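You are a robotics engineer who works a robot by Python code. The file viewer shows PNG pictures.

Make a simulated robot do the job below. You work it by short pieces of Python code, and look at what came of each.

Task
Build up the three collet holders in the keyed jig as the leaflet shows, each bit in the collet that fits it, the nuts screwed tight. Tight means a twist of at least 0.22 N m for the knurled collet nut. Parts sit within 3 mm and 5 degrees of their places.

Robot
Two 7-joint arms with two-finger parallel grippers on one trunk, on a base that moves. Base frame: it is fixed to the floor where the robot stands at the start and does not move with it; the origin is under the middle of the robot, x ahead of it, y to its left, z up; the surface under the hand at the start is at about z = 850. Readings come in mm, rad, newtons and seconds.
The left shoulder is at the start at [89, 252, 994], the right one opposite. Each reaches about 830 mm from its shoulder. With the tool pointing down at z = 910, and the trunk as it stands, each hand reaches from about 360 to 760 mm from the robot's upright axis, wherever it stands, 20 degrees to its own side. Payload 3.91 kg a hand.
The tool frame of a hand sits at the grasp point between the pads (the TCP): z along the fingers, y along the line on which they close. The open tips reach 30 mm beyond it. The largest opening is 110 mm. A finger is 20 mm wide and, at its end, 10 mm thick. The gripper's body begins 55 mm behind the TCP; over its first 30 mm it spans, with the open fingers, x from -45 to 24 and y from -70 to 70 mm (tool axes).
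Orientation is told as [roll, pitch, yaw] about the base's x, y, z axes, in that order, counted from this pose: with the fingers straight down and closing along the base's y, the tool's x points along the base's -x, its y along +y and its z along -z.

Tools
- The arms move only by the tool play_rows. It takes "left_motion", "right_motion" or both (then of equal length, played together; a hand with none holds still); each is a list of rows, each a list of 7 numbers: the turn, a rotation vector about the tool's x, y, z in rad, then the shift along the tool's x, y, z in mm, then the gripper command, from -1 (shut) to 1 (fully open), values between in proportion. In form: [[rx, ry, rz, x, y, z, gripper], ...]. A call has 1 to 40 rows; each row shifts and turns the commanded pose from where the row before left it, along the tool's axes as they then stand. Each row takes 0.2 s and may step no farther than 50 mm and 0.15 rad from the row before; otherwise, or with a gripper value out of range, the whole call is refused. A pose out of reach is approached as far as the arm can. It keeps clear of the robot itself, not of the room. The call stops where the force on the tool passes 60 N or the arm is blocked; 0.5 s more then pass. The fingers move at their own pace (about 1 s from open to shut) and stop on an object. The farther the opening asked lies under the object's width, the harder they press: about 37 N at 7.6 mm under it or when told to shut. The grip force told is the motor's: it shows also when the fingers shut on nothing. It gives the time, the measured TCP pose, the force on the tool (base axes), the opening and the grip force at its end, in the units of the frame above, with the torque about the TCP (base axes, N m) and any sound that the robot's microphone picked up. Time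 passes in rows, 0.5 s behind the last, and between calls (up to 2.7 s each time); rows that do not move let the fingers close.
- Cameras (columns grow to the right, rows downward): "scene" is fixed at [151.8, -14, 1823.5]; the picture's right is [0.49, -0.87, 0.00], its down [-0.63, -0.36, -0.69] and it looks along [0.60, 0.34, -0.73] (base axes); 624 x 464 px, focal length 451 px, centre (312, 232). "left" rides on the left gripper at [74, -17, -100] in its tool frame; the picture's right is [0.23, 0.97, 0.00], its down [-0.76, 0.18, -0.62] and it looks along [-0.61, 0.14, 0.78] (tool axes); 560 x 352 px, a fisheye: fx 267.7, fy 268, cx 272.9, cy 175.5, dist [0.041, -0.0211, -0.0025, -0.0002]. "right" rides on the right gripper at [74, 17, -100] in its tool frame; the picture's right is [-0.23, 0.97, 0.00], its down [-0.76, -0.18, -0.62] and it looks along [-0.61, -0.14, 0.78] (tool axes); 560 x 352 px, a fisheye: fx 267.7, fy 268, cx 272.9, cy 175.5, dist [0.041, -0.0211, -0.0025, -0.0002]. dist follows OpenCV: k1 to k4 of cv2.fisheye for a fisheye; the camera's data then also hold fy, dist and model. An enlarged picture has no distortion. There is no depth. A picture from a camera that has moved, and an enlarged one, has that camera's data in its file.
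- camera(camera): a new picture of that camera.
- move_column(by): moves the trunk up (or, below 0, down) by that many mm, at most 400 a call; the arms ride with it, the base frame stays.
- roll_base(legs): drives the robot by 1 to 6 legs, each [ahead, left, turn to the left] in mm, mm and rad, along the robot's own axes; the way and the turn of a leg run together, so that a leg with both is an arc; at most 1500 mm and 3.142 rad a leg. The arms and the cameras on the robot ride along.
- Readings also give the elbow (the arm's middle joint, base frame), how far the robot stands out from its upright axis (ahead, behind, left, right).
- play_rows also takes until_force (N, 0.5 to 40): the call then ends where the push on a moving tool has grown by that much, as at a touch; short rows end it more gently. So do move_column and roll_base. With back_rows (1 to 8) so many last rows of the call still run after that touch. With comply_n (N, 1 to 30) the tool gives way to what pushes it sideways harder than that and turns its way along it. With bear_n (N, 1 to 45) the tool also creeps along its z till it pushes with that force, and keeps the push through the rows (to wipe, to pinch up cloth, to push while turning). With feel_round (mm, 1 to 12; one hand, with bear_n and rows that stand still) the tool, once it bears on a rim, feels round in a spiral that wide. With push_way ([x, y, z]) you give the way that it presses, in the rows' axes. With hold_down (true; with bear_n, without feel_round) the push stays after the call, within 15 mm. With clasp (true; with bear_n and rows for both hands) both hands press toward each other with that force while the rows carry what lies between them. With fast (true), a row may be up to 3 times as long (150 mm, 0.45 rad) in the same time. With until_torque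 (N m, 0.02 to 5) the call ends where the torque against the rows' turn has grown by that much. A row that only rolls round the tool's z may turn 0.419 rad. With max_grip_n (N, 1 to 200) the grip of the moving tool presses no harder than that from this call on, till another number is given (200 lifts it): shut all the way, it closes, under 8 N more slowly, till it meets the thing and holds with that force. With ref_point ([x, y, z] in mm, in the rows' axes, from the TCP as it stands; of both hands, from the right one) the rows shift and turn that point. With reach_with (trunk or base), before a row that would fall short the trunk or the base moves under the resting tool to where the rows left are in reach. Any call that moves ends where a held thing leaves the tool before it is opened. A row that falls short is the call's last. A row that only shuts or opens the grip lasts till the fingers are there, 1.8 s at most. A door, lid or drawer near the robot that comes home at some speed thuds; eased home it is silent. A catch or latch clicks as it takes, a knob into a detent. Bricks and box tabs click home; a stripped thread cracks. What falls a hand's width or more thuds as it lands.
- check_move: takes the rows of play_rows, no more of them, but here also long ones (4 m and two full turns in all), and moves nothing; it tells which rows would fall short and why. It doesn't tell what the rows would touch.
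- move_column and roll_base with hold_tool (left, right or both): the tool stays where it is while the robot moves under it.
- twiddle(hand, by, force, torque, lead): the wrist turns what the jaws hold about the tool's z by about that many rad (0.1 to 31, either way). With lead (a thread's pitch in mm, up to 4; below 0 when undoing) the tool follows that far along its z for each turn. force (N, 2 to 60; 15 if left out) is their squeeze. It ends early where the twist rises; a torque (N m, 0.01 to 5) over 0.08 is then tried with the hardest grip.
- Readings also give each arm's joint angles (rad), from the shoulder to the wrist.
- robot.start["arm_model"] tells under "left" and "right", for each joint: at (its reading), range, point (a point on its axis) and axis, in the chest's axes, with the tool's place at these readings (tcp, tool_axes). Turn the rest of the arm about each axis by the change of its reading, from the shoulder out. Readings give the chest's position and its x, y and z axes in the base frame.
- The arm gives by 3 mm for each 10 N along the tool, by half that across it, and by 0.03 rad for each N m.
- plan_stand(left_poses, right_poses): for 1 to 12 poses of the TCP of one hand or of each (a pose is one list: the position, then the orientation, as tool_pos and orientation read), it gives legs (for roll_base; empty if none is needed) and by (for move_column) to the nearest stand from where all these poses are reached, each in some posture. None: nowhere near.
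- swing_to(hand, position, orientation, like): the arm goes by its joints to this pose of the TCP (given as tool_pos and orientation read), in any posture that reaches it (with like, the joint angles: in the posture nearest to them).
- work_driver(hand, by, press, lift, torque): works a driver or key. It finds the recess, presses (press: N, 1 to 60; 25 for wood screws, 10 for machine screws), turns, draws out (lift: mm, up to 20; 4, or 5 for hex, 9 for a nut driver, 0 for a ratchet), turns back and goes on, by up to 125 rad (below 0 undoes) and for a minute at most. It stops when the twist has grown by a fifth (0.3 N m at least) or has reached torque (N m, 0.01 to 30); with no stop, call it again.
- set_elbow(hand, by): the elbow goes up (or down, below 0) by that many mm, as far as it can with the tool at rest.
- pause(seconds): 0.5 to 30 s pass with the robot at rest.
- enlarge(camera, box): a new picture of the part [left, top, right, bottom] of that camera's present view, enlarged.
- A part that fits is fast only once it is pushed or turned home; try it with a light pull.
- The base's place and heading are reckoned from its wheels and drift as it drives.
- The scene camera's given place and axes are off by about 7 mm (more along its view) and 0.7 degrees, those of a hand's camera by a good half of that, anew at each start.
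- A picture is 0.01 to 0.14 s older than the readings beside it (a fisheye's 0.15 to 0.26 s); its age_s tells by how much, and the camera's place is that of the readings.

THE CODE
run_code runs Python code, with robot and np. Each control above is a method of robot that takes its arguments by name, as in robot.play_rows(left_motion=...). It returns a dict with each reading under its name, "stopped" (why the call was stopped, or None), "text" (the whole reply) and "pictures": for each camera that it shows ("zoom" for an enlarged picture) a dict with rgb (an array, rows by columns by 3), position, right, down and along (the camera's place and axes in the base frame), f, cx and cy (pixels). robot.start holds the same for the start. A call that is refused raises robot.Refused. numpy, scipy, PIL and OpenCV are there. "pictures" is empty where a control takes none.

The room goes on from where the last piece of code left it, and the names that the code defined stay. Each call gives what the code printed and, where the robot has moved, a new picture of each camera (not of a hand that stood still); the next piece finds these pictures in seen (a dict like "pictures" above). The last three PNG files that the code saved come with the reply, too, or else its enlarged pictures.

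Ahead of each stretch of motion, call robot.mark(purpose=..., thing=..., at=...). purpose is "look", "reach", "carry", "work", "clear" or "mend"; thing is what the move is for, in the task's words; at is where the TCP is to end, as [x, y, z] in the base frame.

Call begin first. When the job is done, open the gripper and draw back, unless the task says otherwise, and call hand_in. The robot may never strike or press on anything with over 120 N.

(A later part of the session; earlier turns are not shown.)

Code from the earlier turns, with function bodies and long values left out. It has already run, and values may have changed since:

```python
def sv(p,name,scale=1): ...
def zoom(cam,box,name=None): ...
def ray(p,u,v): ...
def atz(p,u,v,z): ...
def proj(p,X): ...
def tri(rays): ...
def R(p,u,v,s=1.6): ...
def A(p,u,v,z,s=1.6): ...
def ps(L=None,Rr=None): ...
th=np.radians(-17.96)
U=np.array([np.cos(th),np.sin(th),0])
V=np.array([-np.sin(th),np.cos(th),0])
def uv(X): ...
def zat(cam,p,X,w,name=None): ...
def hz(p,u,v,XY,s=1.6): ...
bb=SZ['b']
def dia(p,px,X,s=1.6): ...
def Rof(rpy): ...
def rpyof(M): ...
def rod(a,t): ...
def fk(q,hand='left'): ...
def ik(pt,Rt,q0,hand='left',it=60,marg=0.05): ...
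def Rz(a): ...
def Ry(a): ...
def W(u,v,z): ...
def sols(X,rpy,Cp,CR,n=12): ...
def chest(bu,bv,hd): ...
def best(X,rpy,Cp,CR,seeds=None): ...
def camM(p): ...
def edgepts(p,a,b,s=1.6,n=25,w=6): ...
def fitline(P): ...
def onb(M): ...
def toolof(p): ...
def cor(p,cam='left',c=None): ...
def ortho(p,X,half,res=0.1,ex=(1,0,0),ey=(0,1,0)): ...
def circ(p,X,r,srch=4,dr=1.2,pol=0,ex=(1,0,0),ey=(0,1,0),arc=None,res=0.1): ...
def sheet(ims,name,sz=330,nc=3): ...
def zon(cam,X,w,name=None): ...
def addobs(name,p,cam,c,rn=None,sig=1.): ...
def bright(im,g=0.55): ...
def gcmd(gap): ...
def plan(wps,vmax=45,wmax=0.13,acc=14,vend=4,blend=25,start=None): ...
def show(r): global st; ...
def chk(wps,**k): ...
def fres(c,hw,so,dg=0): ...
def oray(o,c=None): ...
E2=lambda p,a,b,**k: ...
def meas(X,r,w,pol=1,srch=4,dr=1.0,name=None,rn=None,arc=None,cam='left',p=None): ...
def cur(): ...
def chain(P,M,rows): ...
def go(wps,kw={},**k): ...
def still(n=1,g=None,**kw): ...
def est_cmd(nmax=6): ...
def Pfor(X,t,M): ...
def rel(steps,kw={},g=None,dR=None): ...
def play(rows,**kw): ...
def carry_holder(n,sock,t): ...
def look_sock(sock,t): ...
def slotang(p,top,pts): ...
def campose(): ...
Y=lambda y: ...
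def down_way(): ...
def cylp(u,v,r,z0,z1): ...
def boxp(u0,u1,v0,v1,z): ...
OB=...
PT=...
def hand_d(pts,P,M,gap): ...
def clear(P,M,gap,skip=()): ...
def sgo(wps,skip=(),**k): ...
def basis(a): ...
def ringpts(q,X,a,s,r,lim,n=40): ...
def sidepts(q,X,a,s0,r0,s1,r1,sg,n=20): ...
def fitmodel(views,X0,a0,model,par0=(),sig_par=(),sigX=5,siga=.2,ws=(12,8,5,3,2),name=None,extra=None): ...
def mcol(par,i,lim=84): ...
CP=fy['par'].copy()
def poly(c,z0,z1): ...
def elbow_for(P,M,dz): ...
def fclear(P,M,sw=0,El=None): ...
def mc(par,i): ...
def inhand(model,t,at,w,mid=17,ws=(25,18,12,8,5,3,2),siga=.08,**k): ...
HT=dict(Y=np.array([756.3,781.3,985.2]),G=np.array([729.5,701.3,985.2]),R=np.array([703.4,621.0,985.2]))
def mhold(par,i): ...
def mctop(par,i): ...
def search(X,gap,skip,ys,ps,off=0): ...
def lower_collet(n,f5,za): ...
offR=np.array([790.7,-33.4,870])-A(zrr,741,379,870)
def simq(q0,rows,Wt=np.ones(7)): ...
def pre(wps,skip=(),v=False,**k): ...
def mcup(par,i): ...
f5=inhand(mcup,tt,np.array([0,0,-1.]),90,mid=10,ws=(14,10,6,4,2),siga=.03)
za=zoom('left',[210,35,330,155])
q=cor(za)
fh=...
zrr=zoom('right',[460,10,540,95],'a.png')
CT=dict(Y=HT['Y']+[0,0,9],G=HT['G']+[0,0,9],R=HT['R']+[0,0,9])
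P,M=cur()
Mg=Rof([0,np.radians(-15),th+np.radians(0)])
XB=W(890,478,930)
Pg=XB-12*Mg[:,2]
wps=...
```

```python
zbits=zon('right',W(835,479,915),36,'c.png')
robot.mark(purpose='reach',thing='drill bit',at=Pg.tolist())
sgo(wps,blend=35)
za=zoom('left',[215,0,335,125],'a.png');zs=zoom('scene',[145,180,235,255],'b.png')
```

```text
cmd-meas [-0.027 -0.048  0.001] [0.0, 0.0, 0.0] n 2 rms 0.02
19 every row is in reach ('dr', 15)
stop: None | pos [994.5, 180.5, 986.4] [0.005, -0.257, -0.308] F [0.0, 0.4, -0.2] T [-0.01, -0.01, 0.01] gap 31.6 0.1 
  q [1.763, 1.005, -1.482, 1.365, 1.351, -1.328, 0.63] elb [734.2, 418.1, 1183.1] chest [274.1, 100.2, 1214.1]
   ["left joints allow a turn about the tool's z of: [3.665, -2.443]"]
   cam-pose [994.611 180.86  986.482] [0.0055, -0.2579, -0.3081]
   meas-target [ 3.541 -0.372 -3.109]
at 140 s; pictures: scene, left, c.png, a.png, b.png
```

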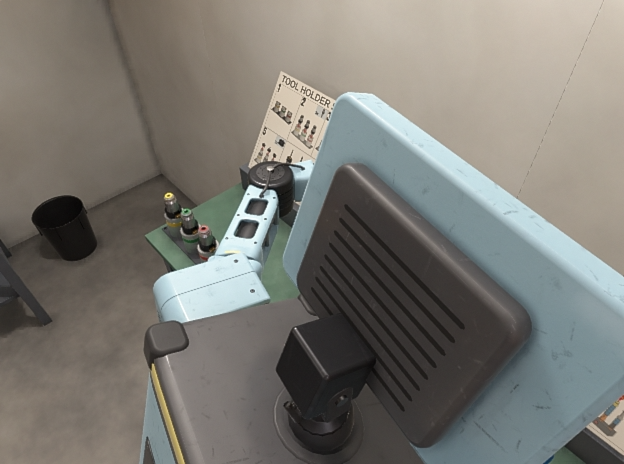

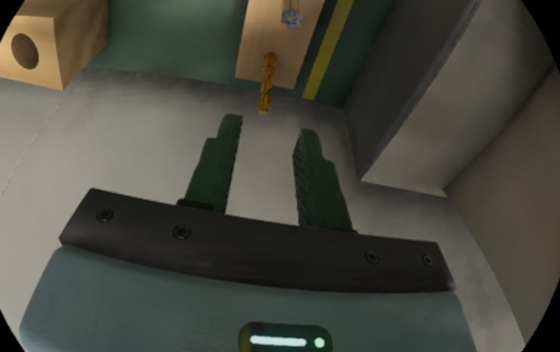

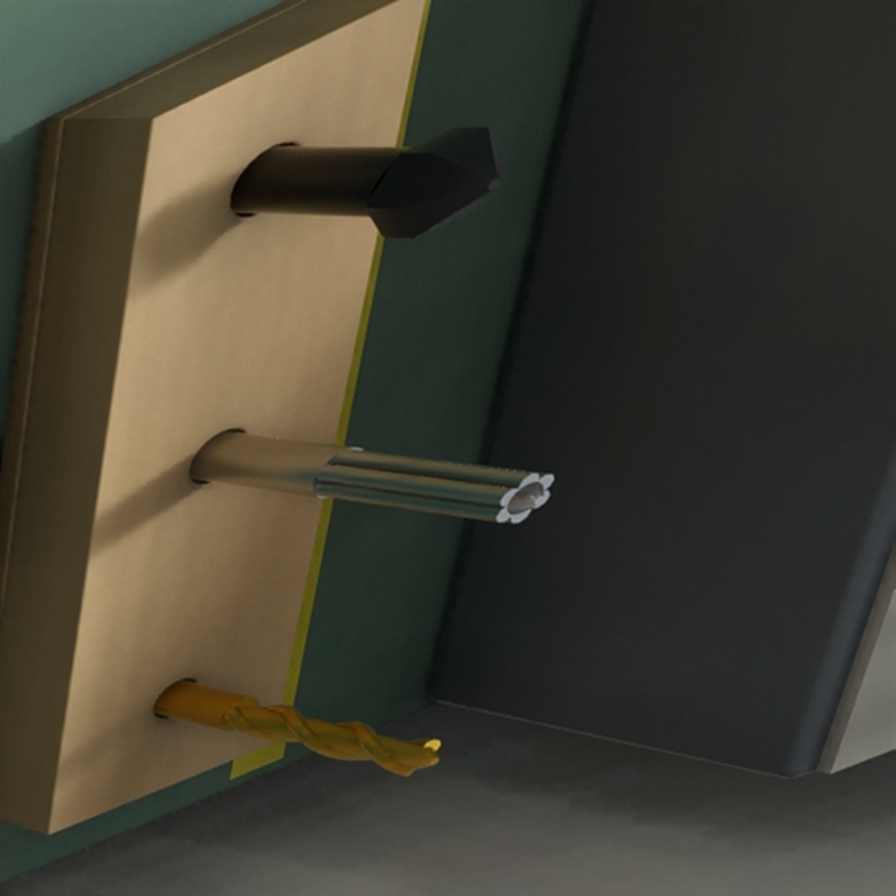

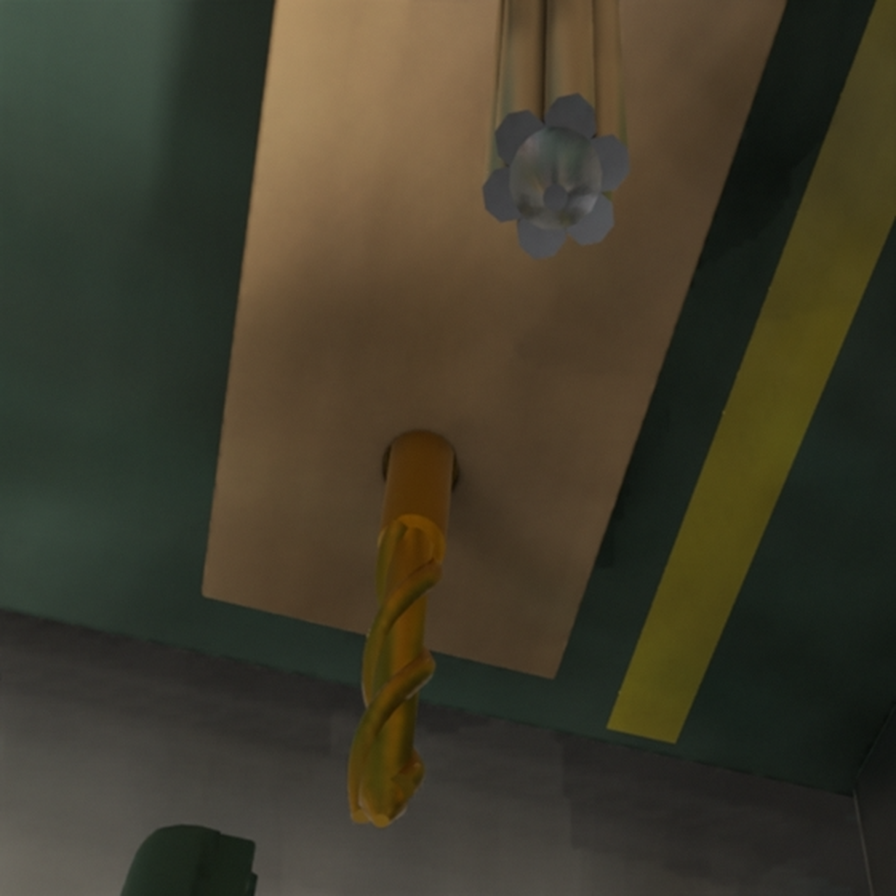

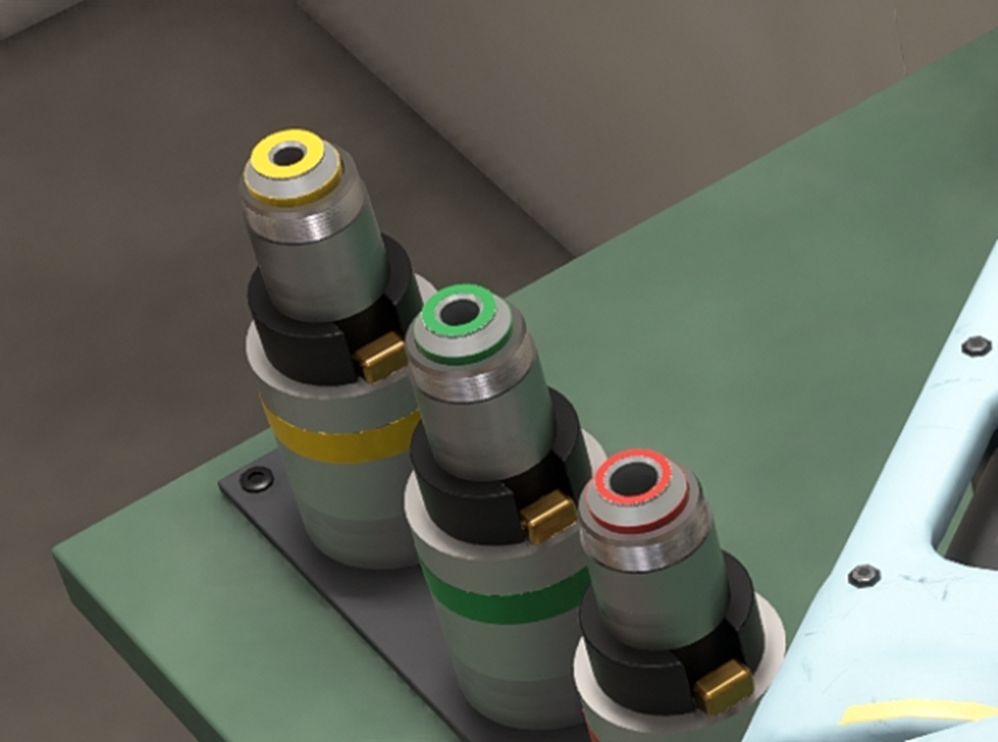

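```python
ZS_col=zs
q=cor(za);qr=dict(zbits);qr['position']=qr['position']+offR
for n,a,b in (('hole',(421,468),(177,699)),('shank top',(411,547),(243,716)),('tip',(378,800),(421,757)),('reamer top',(556,176),(526,497)),('corner',(202,596),(50,833))):
    X,e=tri([R(q,*a),R(qr,*b)]);print(n,uv(X),np.round(e,1))
print(uv(A(q,421,468,879.4)),uv(A(q,202,596,879.4)),uv(A(q,555,679,879.4)),uv(A(q,608,727,850)))
print('scene',uv(A(bb,577,183,879.4)),uv(A(bb,695,186,879.4)),uv(A(bb,568,95,879.4)))
for n,a,b in (('dr',(177,699),(421,757)),('rm',(219,456),(526,497)),('cs',(266,180),(494,185))):
    B_=A(qr,*a,879.4);print(n,uv(B_),hz(qr,*b,B_))
```

```text
hole [888.001 474.175 880.812] [0.9 0.9]
shank top [887.713 473.927 899.817] [0.7 0.7]
tip [886.668 473.287 946.408] [1. 1.]
reamer top [828.336 474.646 952.802] [1.2 1.2]
corner [911.998 449.442 881.048] [1.2 1.2]
[889.759 474.153 879.4  ] [914.471 449.236 879.4  ] [914.605 498.896 879.4  ] [940.543 515.527 850.   ]
scene [900.391 472.841 879.4  ] [925.49  448.055 879.4  ] [926.387 497.721 879.4  ]
dr [887.854 475.124 879.4  ] (np.float64(943.5), np.float64(0.4))
rm [827.696 475.15  879.4  ] (np.float64(952.1), np.float64(0.3))
cs [767.827 475.034 879.4  ] (np.float64(930.6), np.float64(0.0))
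at 140 s; pictures: none, as the robot has not moved
```

```python
XB=W(888.8,474.0,930);P,M=campose();Mg=Rof([0,rpyof(M)[1],rpyof(M)[2]]);Pg=XB-12*Mg[:,2]
go([(Pg+[0,0,30],Mg,None),(Pg,Mg,None)],start=campose(),vmax=18,blend=10)
za=zoom('left',[215,50,335,170],'a.png');zr_=zon('right',W(880,479,925),36,'c.png')
```

```text
stop: None | pos [986.0, 177.9, 942.3] [0.0, -0.265, -0.317] F [-0.4, -0.4, -0.5] T [-0.01, 0.02, 0.01] gap 31.6 0.1 
  q [1.677, 1.004, -1.489, 1.377, 1.314, -1.236, 0.656] elb [734.6, 424.1, 1162.7] chest [274.1, 100.1, 1214.1]
   ["left joints allow a turn about the tool's z of: [3.665, -2.269]"]
   cam-pose [986.636 178.232 942.015] [-0.001, -0.2644, -0.3169]
   meas-target [-2.089  0.462  0.414]
at 141 s; pictures: scene, left, a.png, c.png
```

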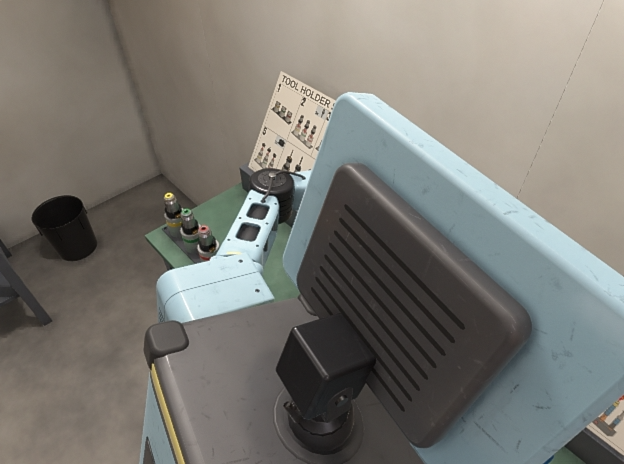

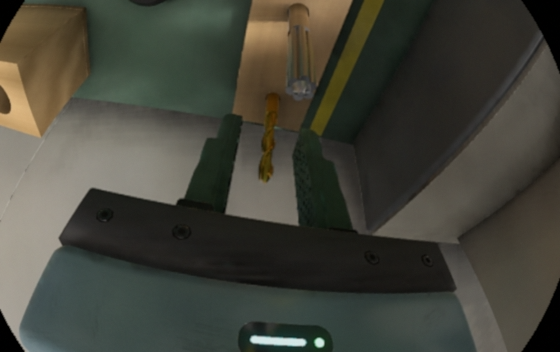

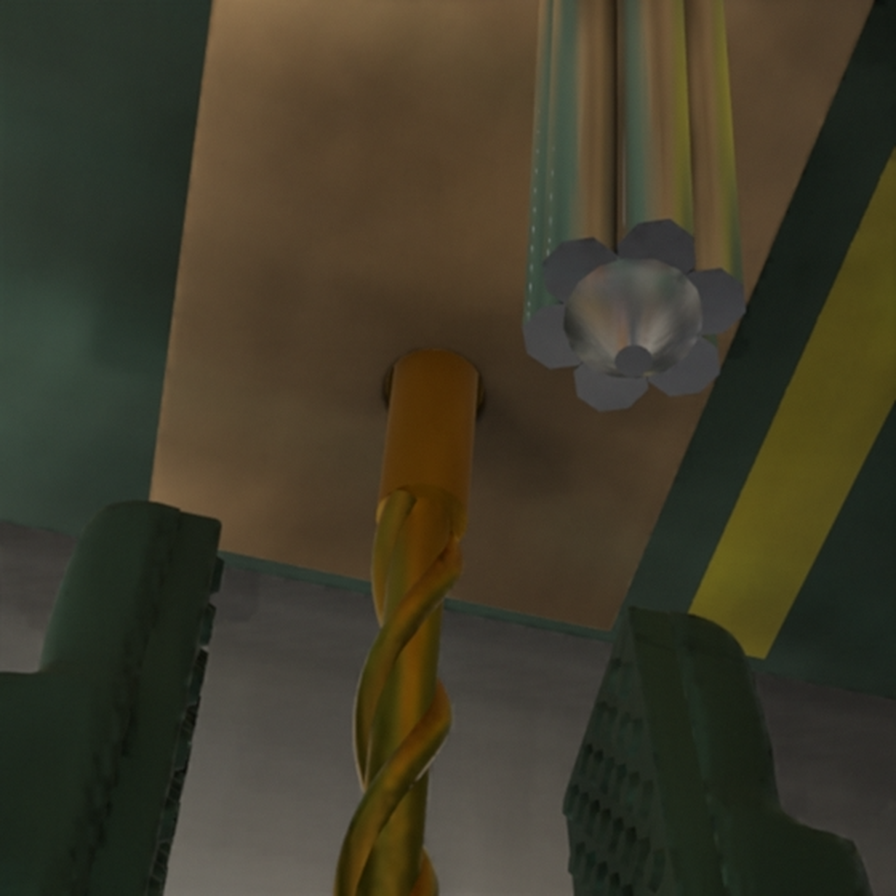

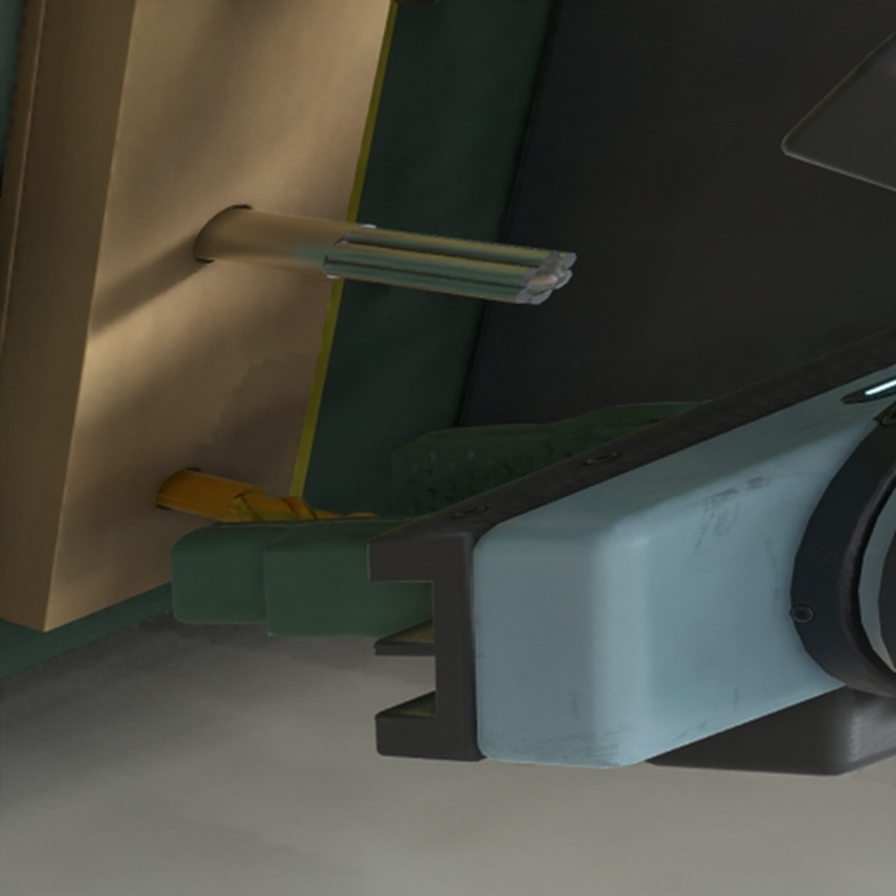

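```python
q=cor(za);P,M=campose();B_=A(q,434,396,880.2);d=M.T@(B_+[0,0,50]-P)-[0,0,12];print(uv(B_),d,'rm top',uv(A(q,634,316,952.8)))
play([[0,0,0,float(d[0]),float(d[1]),0,gcmd(18)],[0,0,0,0,0,0,-1.]],max_grip_n=200)
za=zoom('left',[215,70,335,190],'a.png');P,M=campose();B_dr=B_.copy();Pd0,Md0=P,M
```

```text
[888.937 474.239 880.2  ] [-1.659 -0.01   0.391] rm top [828.862 474.667 952.8  ]
stop: None | pos [987.5, 177.9, 942.9] [-0.007, -0.257, -0.316] F [-0.8, 0.4, -0.3] T [0.01, 0.02, 0.02] gap 6.7 36.6 
  q [1.679, 0.998, -1.484, 1.361, 1.326, -1.239, 0.642] elb [732.1, 422.7, 1164.5] chest [274.0, 100.2, 1214.1]
   ["left joints allow a turn about the tool's z of: [3.665, -2.269]"]
   cam-pose [987.776 177.711 942.751] [-0.0075, -0.2577, -0.3148]
at 142 s; pictures: scene, left, a.png
```

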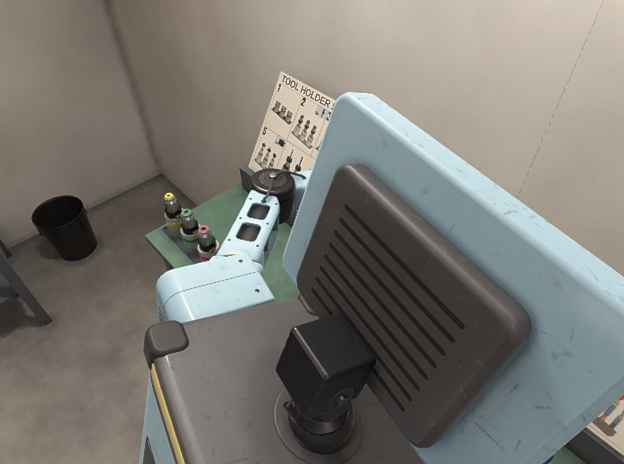

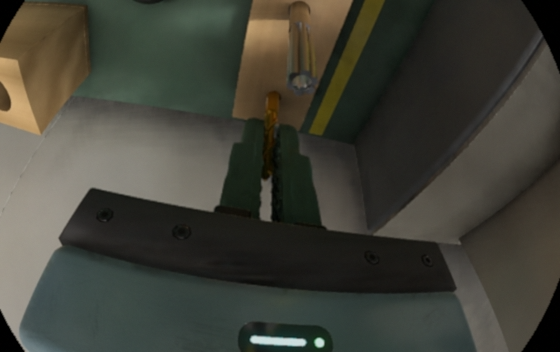

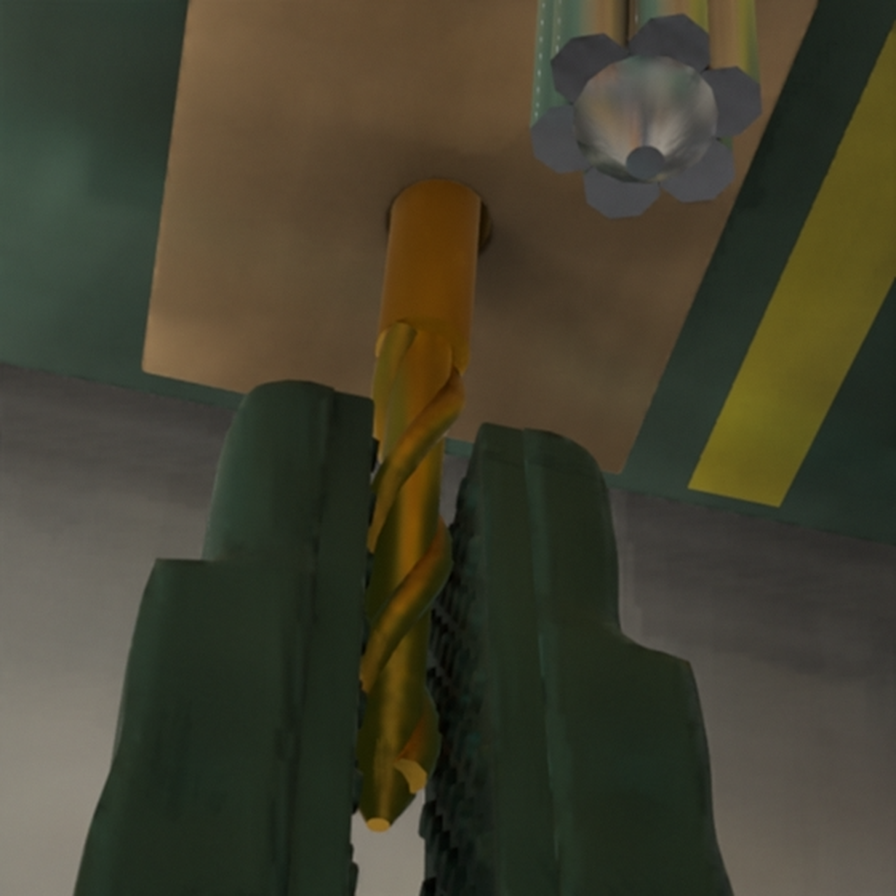

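```python
PT.pop('dr')
P,M=cur();pit=-0.261;tb=Md0.T@(np.array([*B_dr[:2],852])-Pd0);tb[1]=0;print(tb)
Mj=Rof([0,pit,-0.2]);E=Pfor(CT['Y']+[0,0,9],tb,Mj)
robot.mark(purpose='carry',thing='drill bit',at=(E-[0,0,45]).tolist())
wps=[(P+[0,0,60],M,None),(P+[0,0,135]-12*U,M,None),(W(750,480,1115),M,None),(W(620,760,1125),Mj,None),(E+[0,0,32]+25*U-25*V,Mj,None),(E+[0,0,20],Mj,None),(E,Mj,None)]
pre(wps,blend=30,acc=9);sgo(wps,blend=30,acc=9)
za=zoom('left',[235,45,315,125],'a.png');zs=zoom('scene',[130,155,210,225],'c.png')
```

```text
[19.509  0.    88.547]
25 hand ('leaf', 27) fore ('leaf', 47, 1169) end q [ 2.014  2.142 -1.327  1.167  1.528 -1.647 -0.622] elb [ 232.  744. 1196.]
   cmd-meas [ 0.417 -0.113 -0.038] [0.0035, -0.003, 0.0039] n 5 rms 0.74
25 every row is in reach ('leaf', 27)
stop: None | pos [752.7, 781.1, 1093.3] [-0.001, -0.261, -0.201] F [-1.1, -1.2, -0.4] T [0.03, 0.05, 0.01] gap 6.7 37.0 
  q [2.005, 2.147, -1.337, 1.178, 1.539, -1.637, -0.616] elb [449.0, 636.7, 1196.4] chest [274.3, 101.8, 1214.4]
   ["left joints allow a turn about the tool's z of: [2.269, -3.665]"]
   cam-pose [ 752.819  781.143 1093.383] [-0.0012, -0.2615, -0.2005]
   meas-target [ 0.44  -0.952 -0.4  ]
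at 148 s; pictures: scene, left, a.png, c.png
```

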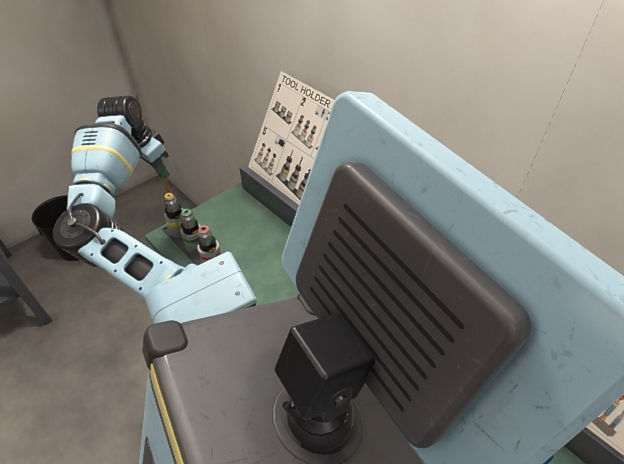

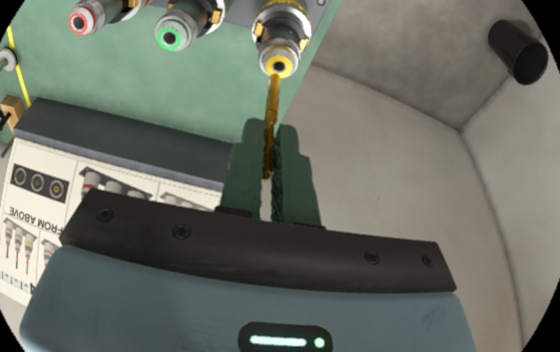

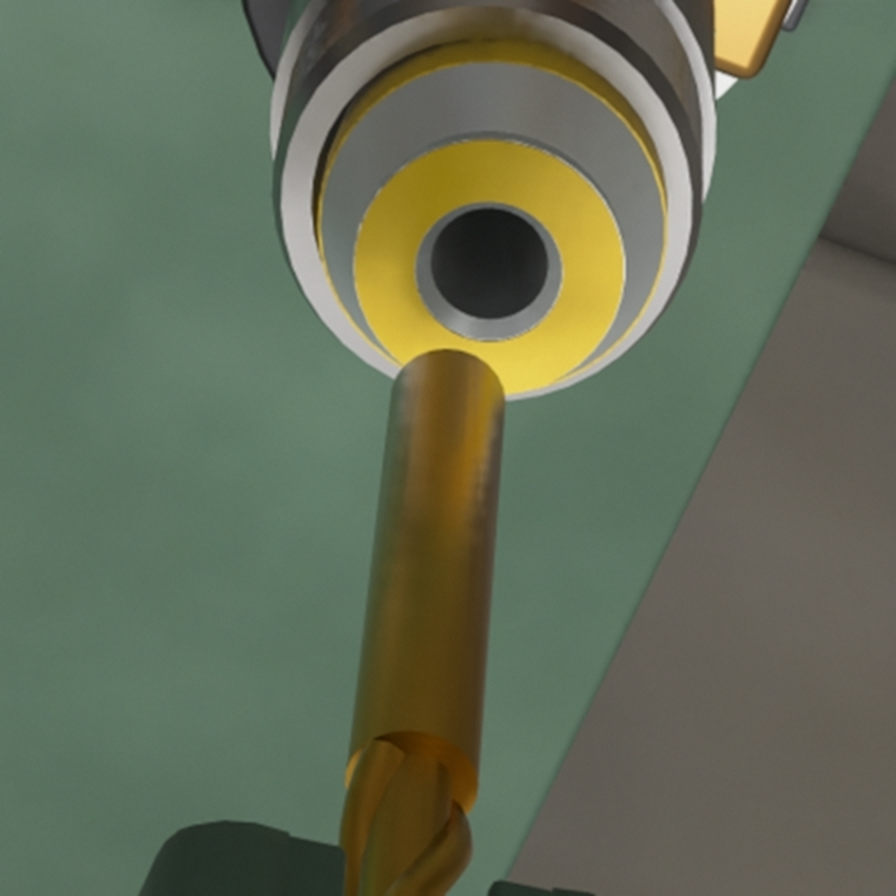

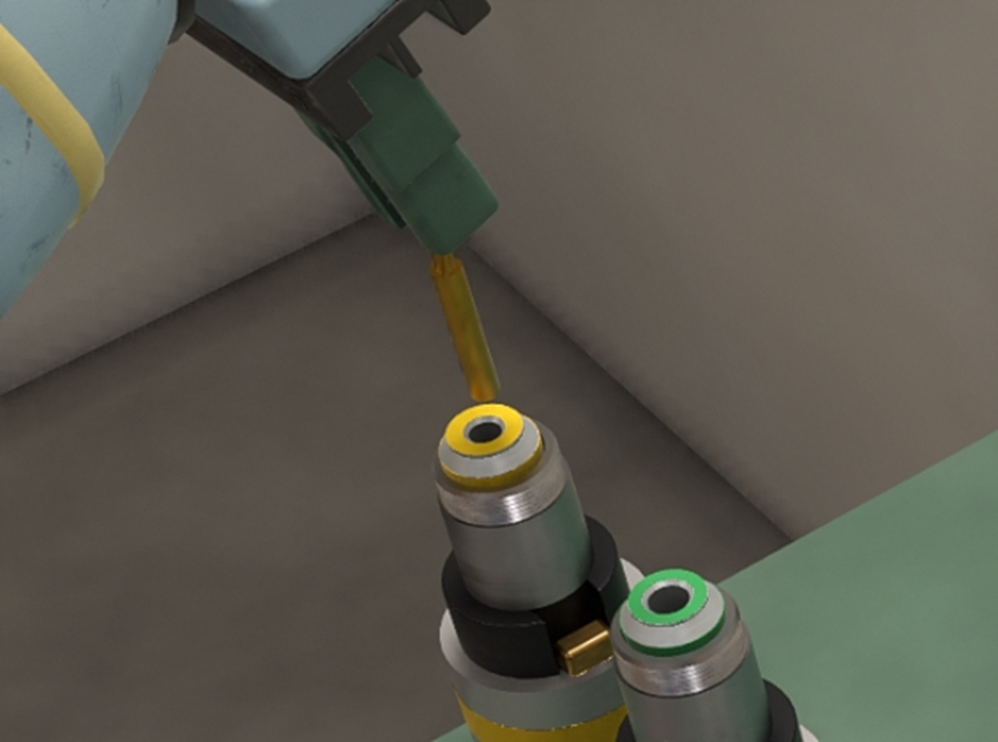

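```python
def stereo_ref(n,za,zs,arc=None,sarc=None):
    q=cor(za);c=meas(CT[n],9.72,0,pol=0,srch=4,dr=.4,p=za,arc=arc);C=c['Xr']
    c2=circ(zs,SCX[n],9.7,pol=0,srch=1.5,dr=.3,arc=sarc);s=dict(zs);s['position']=zs['position']+C-c2['X']
    return q,s,C,c,c2
SCX={}
for n,px in dict(Y=(288,154),G=(459,310),R=(633,478)).items():
    c2=circ(ZS_col,A(ZS_col,*px,994),9.7,pol=0,srch=2,dr=.4);SCX[n]=c2['X'];print(n,c2['X'],c2['r'])
q,s,C,c,c2=stereo_ref('Y',za,zs)
Xb,e=tri([R(q,447,404),R(s,485,389)]);print(Xb,e)
def mbit(L):
    return lambda p,i:[('r',0,p[0],65),('s',2,p[0],L,p[0],1),('s',2,p[0],L,p[0],-1)]
fb_=fitmodel([q,s],Xb,[0,0,1],mbit(38),[3.8],[.3],ws=(8,6,4,2,2),siga=.03,name='drill');print('offset',C-fb_['X'])
fc=fitmodel([q],C,[0,0,1],lambda p,i:[('r',0,CP[0],140),('r',-CP[1],CP[3],100)],ws=(4,2,2),siga=.03,name='collet')
sheet(fb_['viss']+[c,c2],'a.png',sz=500,nc=2)
```

```text
Y [763.09  780.691 994.   ] 9.914527422487076
G [737.995 698.344 994.   ] 9.951906034906424
R [711.943 618.473 994.   ] 9.830075462452298
None X [755.215 782.338 994.2  ] r 9.808 mad 0.037 byR [754.283 782.38  995.822] tool [24.256  1.562 94.588]
[ 756.604  780.14  1008.786] [np.float64(0.026834848445490066), np.float64(0.02683484844577699)]
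drill X [ 756.37   780.168 1008.846] axis [-0.0021, 0.0018, 1.0] par [3.94] med 0.15 sd [0.125 0.027 0.185 0.006 0.003]
offset [ -2.086   2.211 -13.024]
collet X [754.164 782.4   995.962] axis [0.0221, 0.0188, 0.9996] par [] med 0.22 sd [0.194 0.025 0.374 0.009 0.007]
at 148 s; pictures: a.png
```

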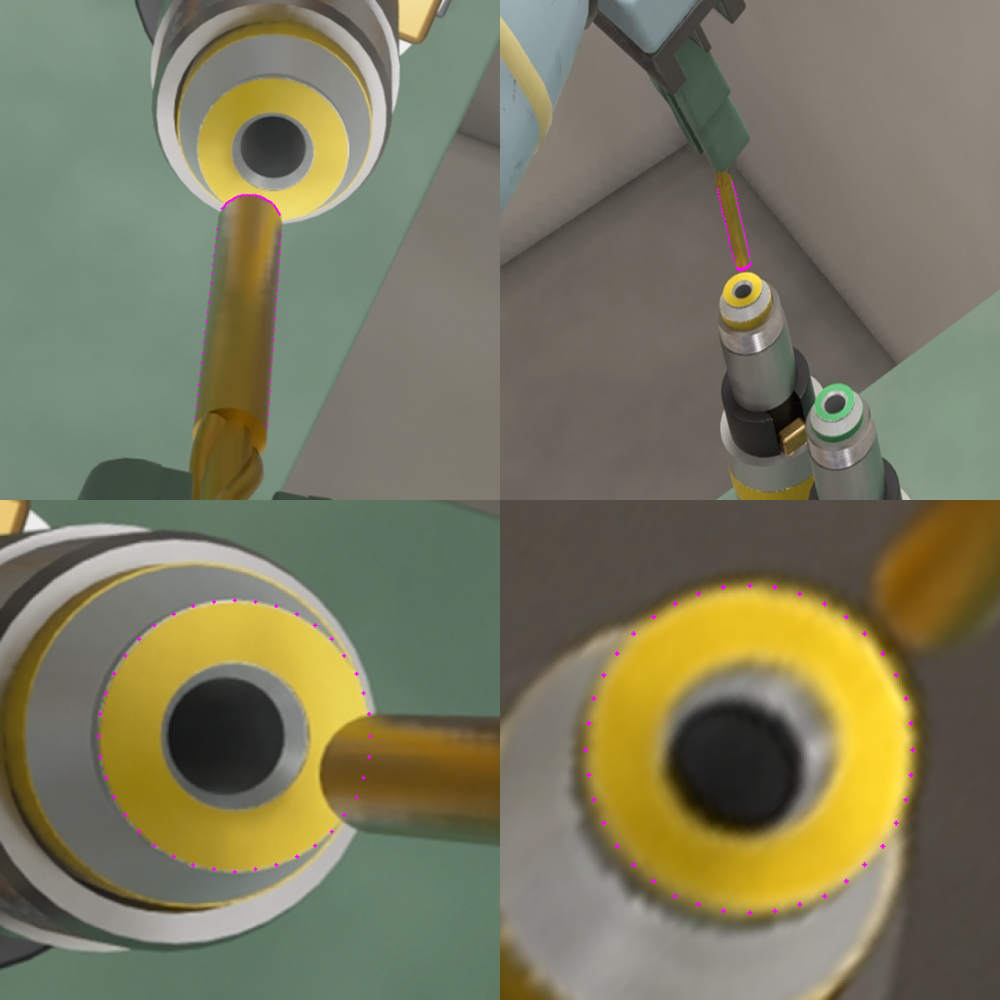

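```python
def bit_state(n,L,r):
    P,M=campose();za=zoom('left',[235,50,315,130]);zs=zon('scene',SCX[n]+[0,0,20],80)
    yw=np.degrees(rpyof(M)[2])+190
    q,s,C,c,c2=stereo_ref(n,za,zs,arc=np.radians([yw-140,yw+140]),sarc=np.radians([232-140,232+140]))
    f=fitmodel([q,s],P+M@BT[0],M@BT[1],mbit(L),[r],[.03],ws=(6,4,2,2),siga=.01,name='bit');off=C-f['X'];print('offset',off,'by hand cam only',C-(P+M@BT[0]))
    sheet(f['viss'],'a.png',sz=500,nc=2);return off
P,M=campose();BT=[M.T@(fb_['X']-P),M.T@fb_['a']];off=C-fb_['X']
rel([(off[0]*.6,off[1]*.6,-4),(off[0]*.4,off[1]*.4,-4),(0,0,-2)])
off=bit_state('Y',38,3.94)
```

```text
stop: None | pos [749.8, 785.8, 1082.8] [-0.001, -0.263, -0.201] F [-1.3, -0.3, -1.3] T [0.0, -0.01, 0.03] gap 6.7 37.0 
  q [2.016, 2.152, -1.365, 1.164, 1.541, -1.618, -0.635] elb [448.0, 638.0, 1194.4] chest [274.3, 101.7, 1214.4]
   ["left joints allow a turn about the tool's z of: [2.269, -3.665]"]
   cam-pose [ 750.507  785.993 1083.331] [-0.0012, -0.263, -0.2004]
None X [755.243 782.809 994.2  ] r 9.727 mad 0.042 byR [755.166 782.816 994.325] tool [18.898 -2.402 87.642]
bit X [755.669 785.075 997.683] axis [-0.0193, 0.0042, 0.9998] par [3.955] med 0.22 sd [0.095 0.029 0.141 0.005 0.003]
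offset [-0.503 -2.259 -3.358] by hand cam only [ 0.439 -2.336 -4.921]
at 148 s; pictures: scene, left, a.png
```

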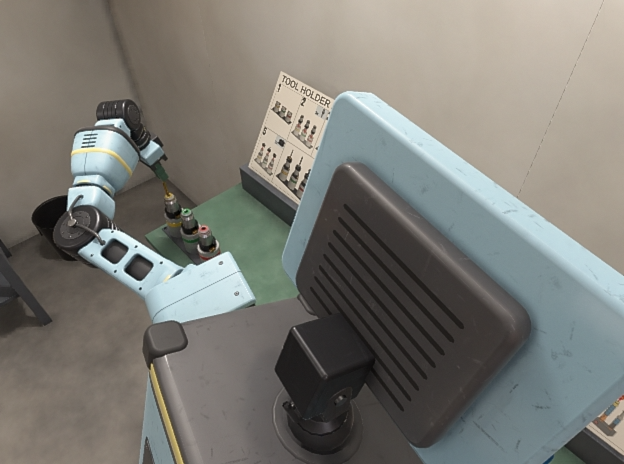

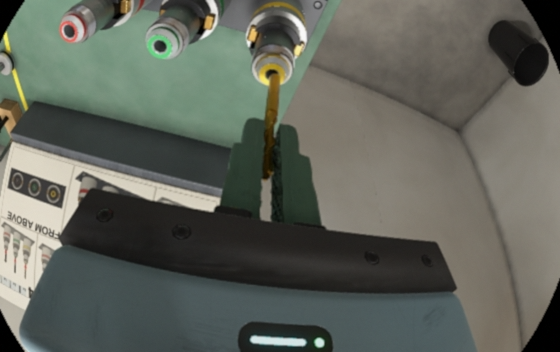

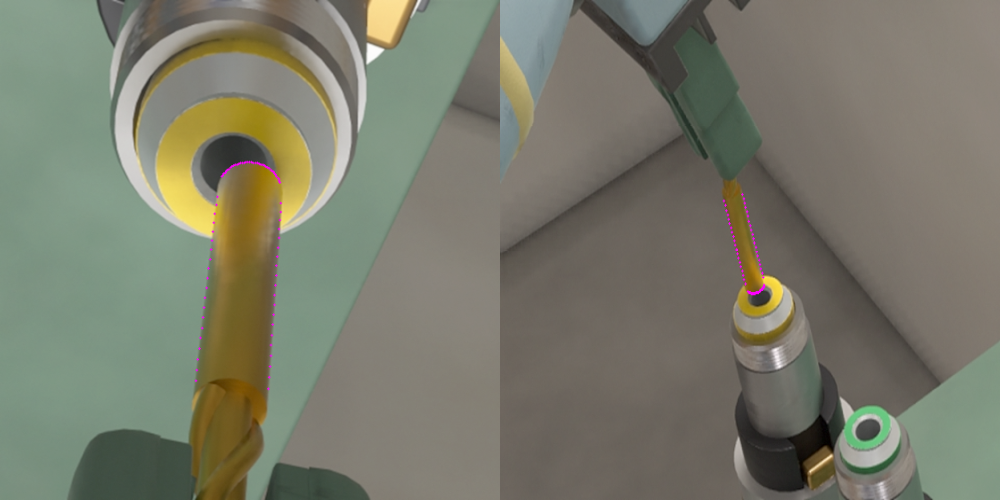

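```python
def mbit(L):
    return lambda p,i:([('r',0,p[0],65)] if i==0 else [])+[('s',2+6*i,p[0],L,p[0],1),('s',2+6*i,p[0],L,p[0],-1)]
rel([(-0.1,-2.0,-1.5)])
off=bit_state('Y',38,3.94)
```

```text
stop: None | pos [750.6, 783.3, 1082.0] [0.0, -0.263, -0.201] F [0.3, 0.3, -0.4] T [-0.01, -0.03, 0.03] gap 6.7 37.4 
  q [2.021, 2.157, -1.374, 1.178, 1.541, -1.613, -0.627] elb [447.0, 635.0, 1193.5] chest [274.3, 101.7, 1214.4]
   ["left joints allow a turn about the tool's z of: [2.269, -3.665]"]
   cam-pose [ 750.471  782.866 1081.637] [-0.0003, -0.2625, -0.2011]
None X [754.533 780.152 994.2  ] r 9.712 mad 0.043 byR [754.618 780.145 994.064] tool [18.102 -1.343 85.437]
bit X [753.963 781.466 996.274] axis [0.0004, 0.0014, 1.0] par [3.952] med 0.12 sd [0.184 0.029 0.288 0.006 0.004]
offset [ 0.656 -1.321 -2.209] by hand cam only [ 0.838 -1.332 -2.588]
at 149 s; pictures: scene, a.png
```

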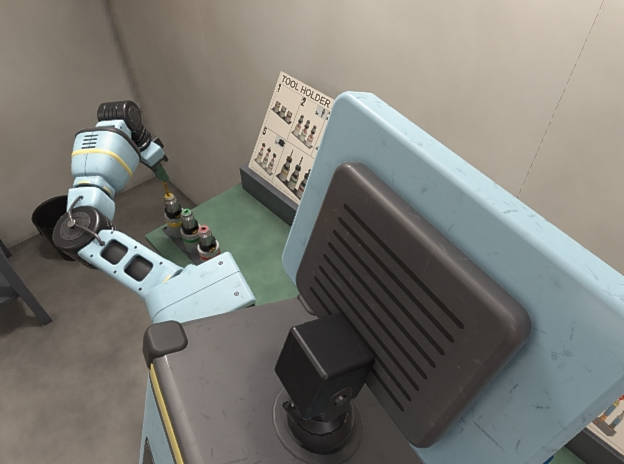

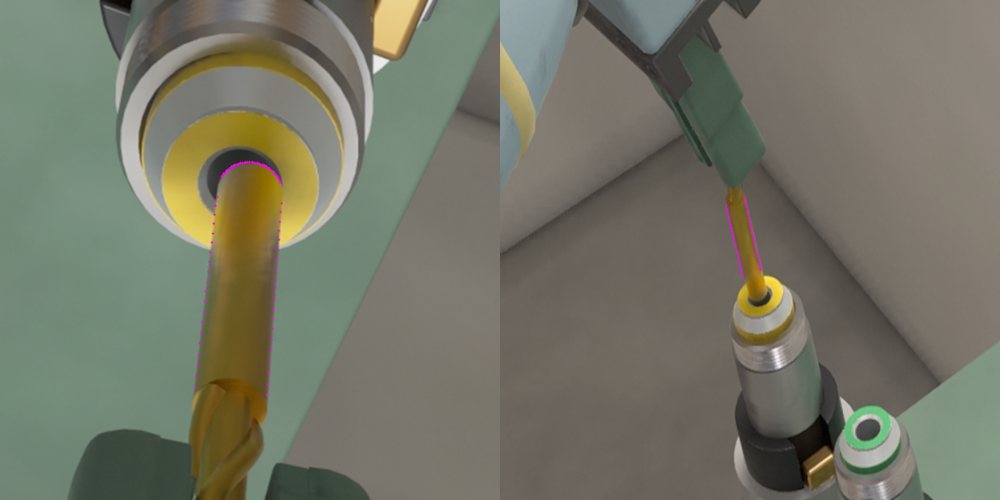

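```python
z0=cur()[0][2]+off[2];print('TCP z at mouth',z0)
rel([(0.6,-1.3,-0.4),(0,0,-1.2),(0,0,-1.5),(0,0,-2)]+[(0,0,-3)]*13,kw=dict(until_force=6))
print('depth',z0-cur()[0][2])
za=zoom('left',[215,50,335,170],'a.png');zs=zoom('scene',[130,155,210,225],'c.png')
```

```text
TCP z at mouth 1079.4277448359321
stop: stopped in row 17 (left hand): the force on the tool changed by as much as was asked; the commanded pose now lies on the row's line, as far along as the tool got | pos [750.6, 780.6, 1046.4] [0.0, -0.263, -0.201] F [0.7, 0.6, -0.1] T [0.07, -0.05, 0.01] gap 6.7 37.1 
  q [2.066, 2.182, -1.485, 1.206, 1.548, -1.534, -0.623] elb [438.9, 634.9, 1180.5] chest [274.2, 101.7, 1214.3]
   ["left joints allow a turn about the tool's z of: [2.269, -3.665]", "stopped in row 17 (left hand): the force on the tool changed by as much as was asked; the commanded pose now lies on the row's line, as far along as the tool got"]
   cam-pose [ 750.492  780.547 1047.11 ] [0.0001, -0.2627, -0.2007]
depth 32.317457274493336
at 153 s; pictures: scene, left, a.png, c.png
```

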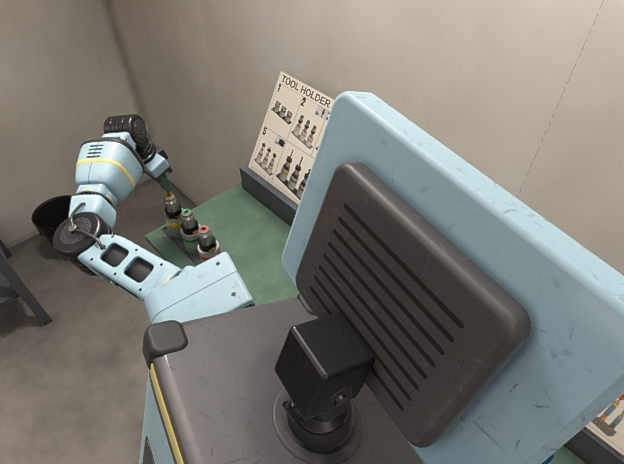

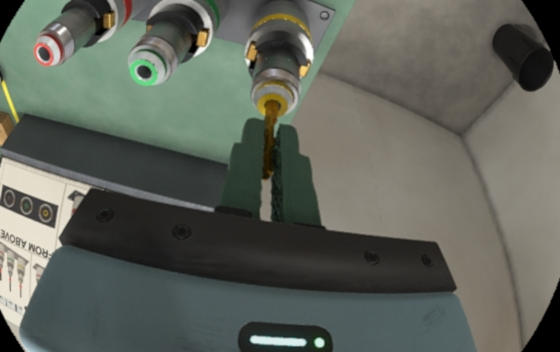

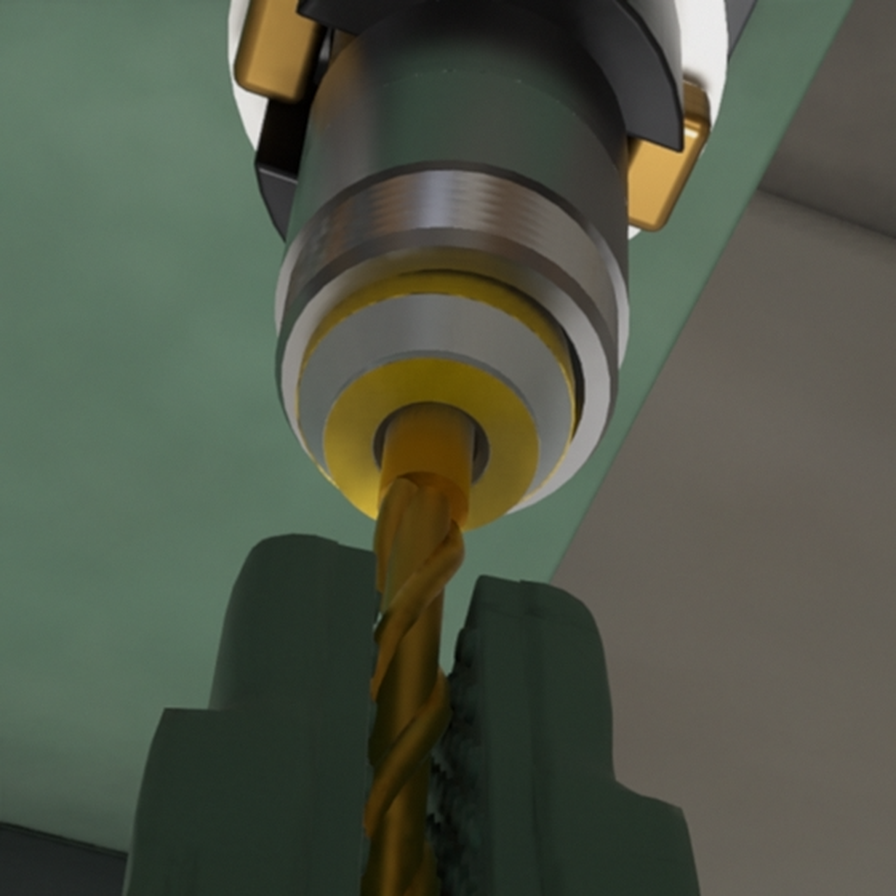

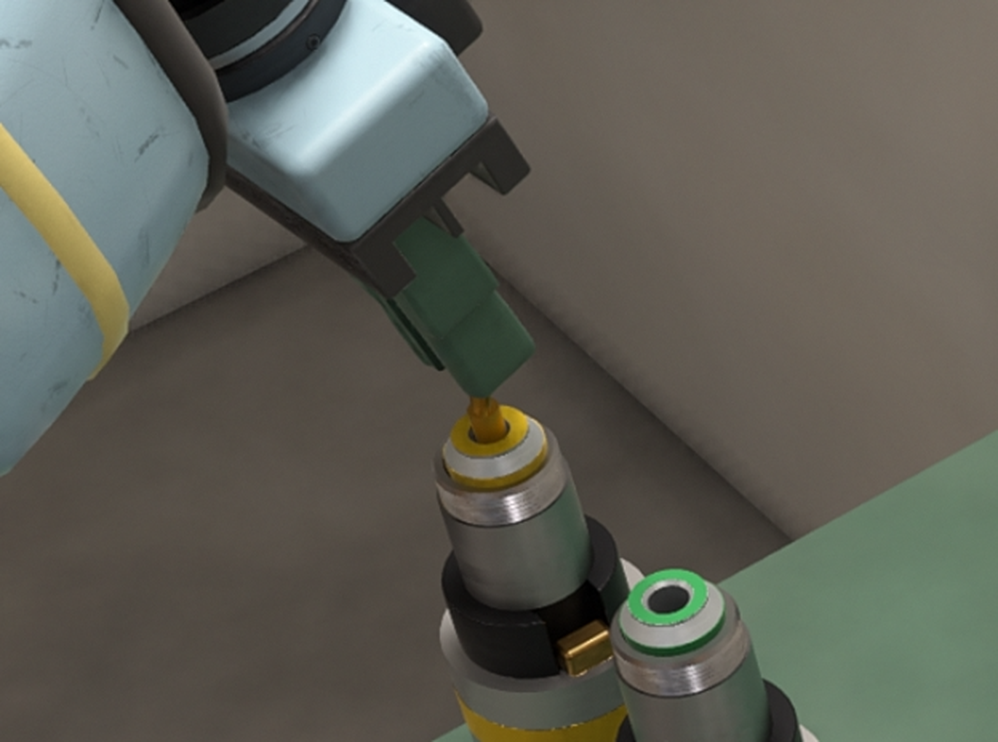

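```python
P,M=cur()
robot.mark(purpose='clear',thing='drill bit',at=(P+[0,0,60]).tolist())
still(1,gcmd(30))
zdr=zoom('left',[215,70,335,190],'b.png')
Mg=Rof([0,np.radians(-15),th]);XB=W(828.5,474.6,936);Pg=XB-12*Mg[:,2]
robot.mark(purpose='reach',thing='reamer bit',at=Pg.tolist())
PT['bY']=cylp(*uv(CT['Y'])[:2],5,990,1052)
for k in 'YGR': OB['H'+k]=cylp(*uv(CT[k])[:2],17,930,994)
wps=[(P+[0,0,65],M,None),(W(620,790,1105),M,None),(W(740,510,1070),Mg,None),(Pg+[0,0,95]-15*U,Mg,None),(Pg+[0,0,50],Mg,None)]
pre(wps,blend=30,skip=['bY','rm']);sgo(wps,blend=30,skip=['bY','rm'])
za=zoom('left',[215,0,335,125],'a.png');zs=zoom('scene',[140,165,240,255],'c.png')
```

```text
stop: None | pos [749.3, 781.3, 1047.2] [0.003, -0.263, -0.202] F [-0.6, -0.3, 0.0] T [-0.01, -0.01, 0.01] gap 29.6 0.1 
  q [2.066, 2.183, -1.485, 1.21, 1.548, -1.534, -0.623] elb [440.4, 633.6, 1181.2] chest [274.3, 101.7, 1214.4]
   ["left joints allow a turn about the tool's z of: [2.269, -3.665]"]
   cam-pose [ 749.572  781.215 1047.55 ] [0.0017, -0.2631, -0.2016]
21 hand ('leaf', 27) fore ('leaf', 95, 1196) end q [ 1.81   1.165 -1.545  1.686  1.348 -1.339  0.794] elb [ 535.  667. 1196.]
   cmd-meas [ 0.46  -0.334 -0.22 ] [-0.0007, 0.0003, 0.0002] n 2 rms 0.26
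21 every row is in reach ('leaf', 27)
stop: None | pos [932.3, 198.4, 995.5] [0.0, -0.262, -0.317] F [0.6, 1.2, -0.2] T [-0.04, -0.04, 0.0] gap 29.6 0.0 
  q [1.817, 1.173, -1.546, 1.693, 1.347, -1.339, 0.792] elb [713.4, 468.2, 1193.0] chest [275.0, 100.0, 1212.4]
   ["left joints allow a turn about the tool's z of: [3.665, -2.094]"]
   cam-pose [932.283 198.057 995.657] [-0.0001, -0.2617, -0.3158]
   meas-target [ 0.764  1.096 -1.934]
at 158 s; pictures: scene, left, b.png, a.png, c.png
```

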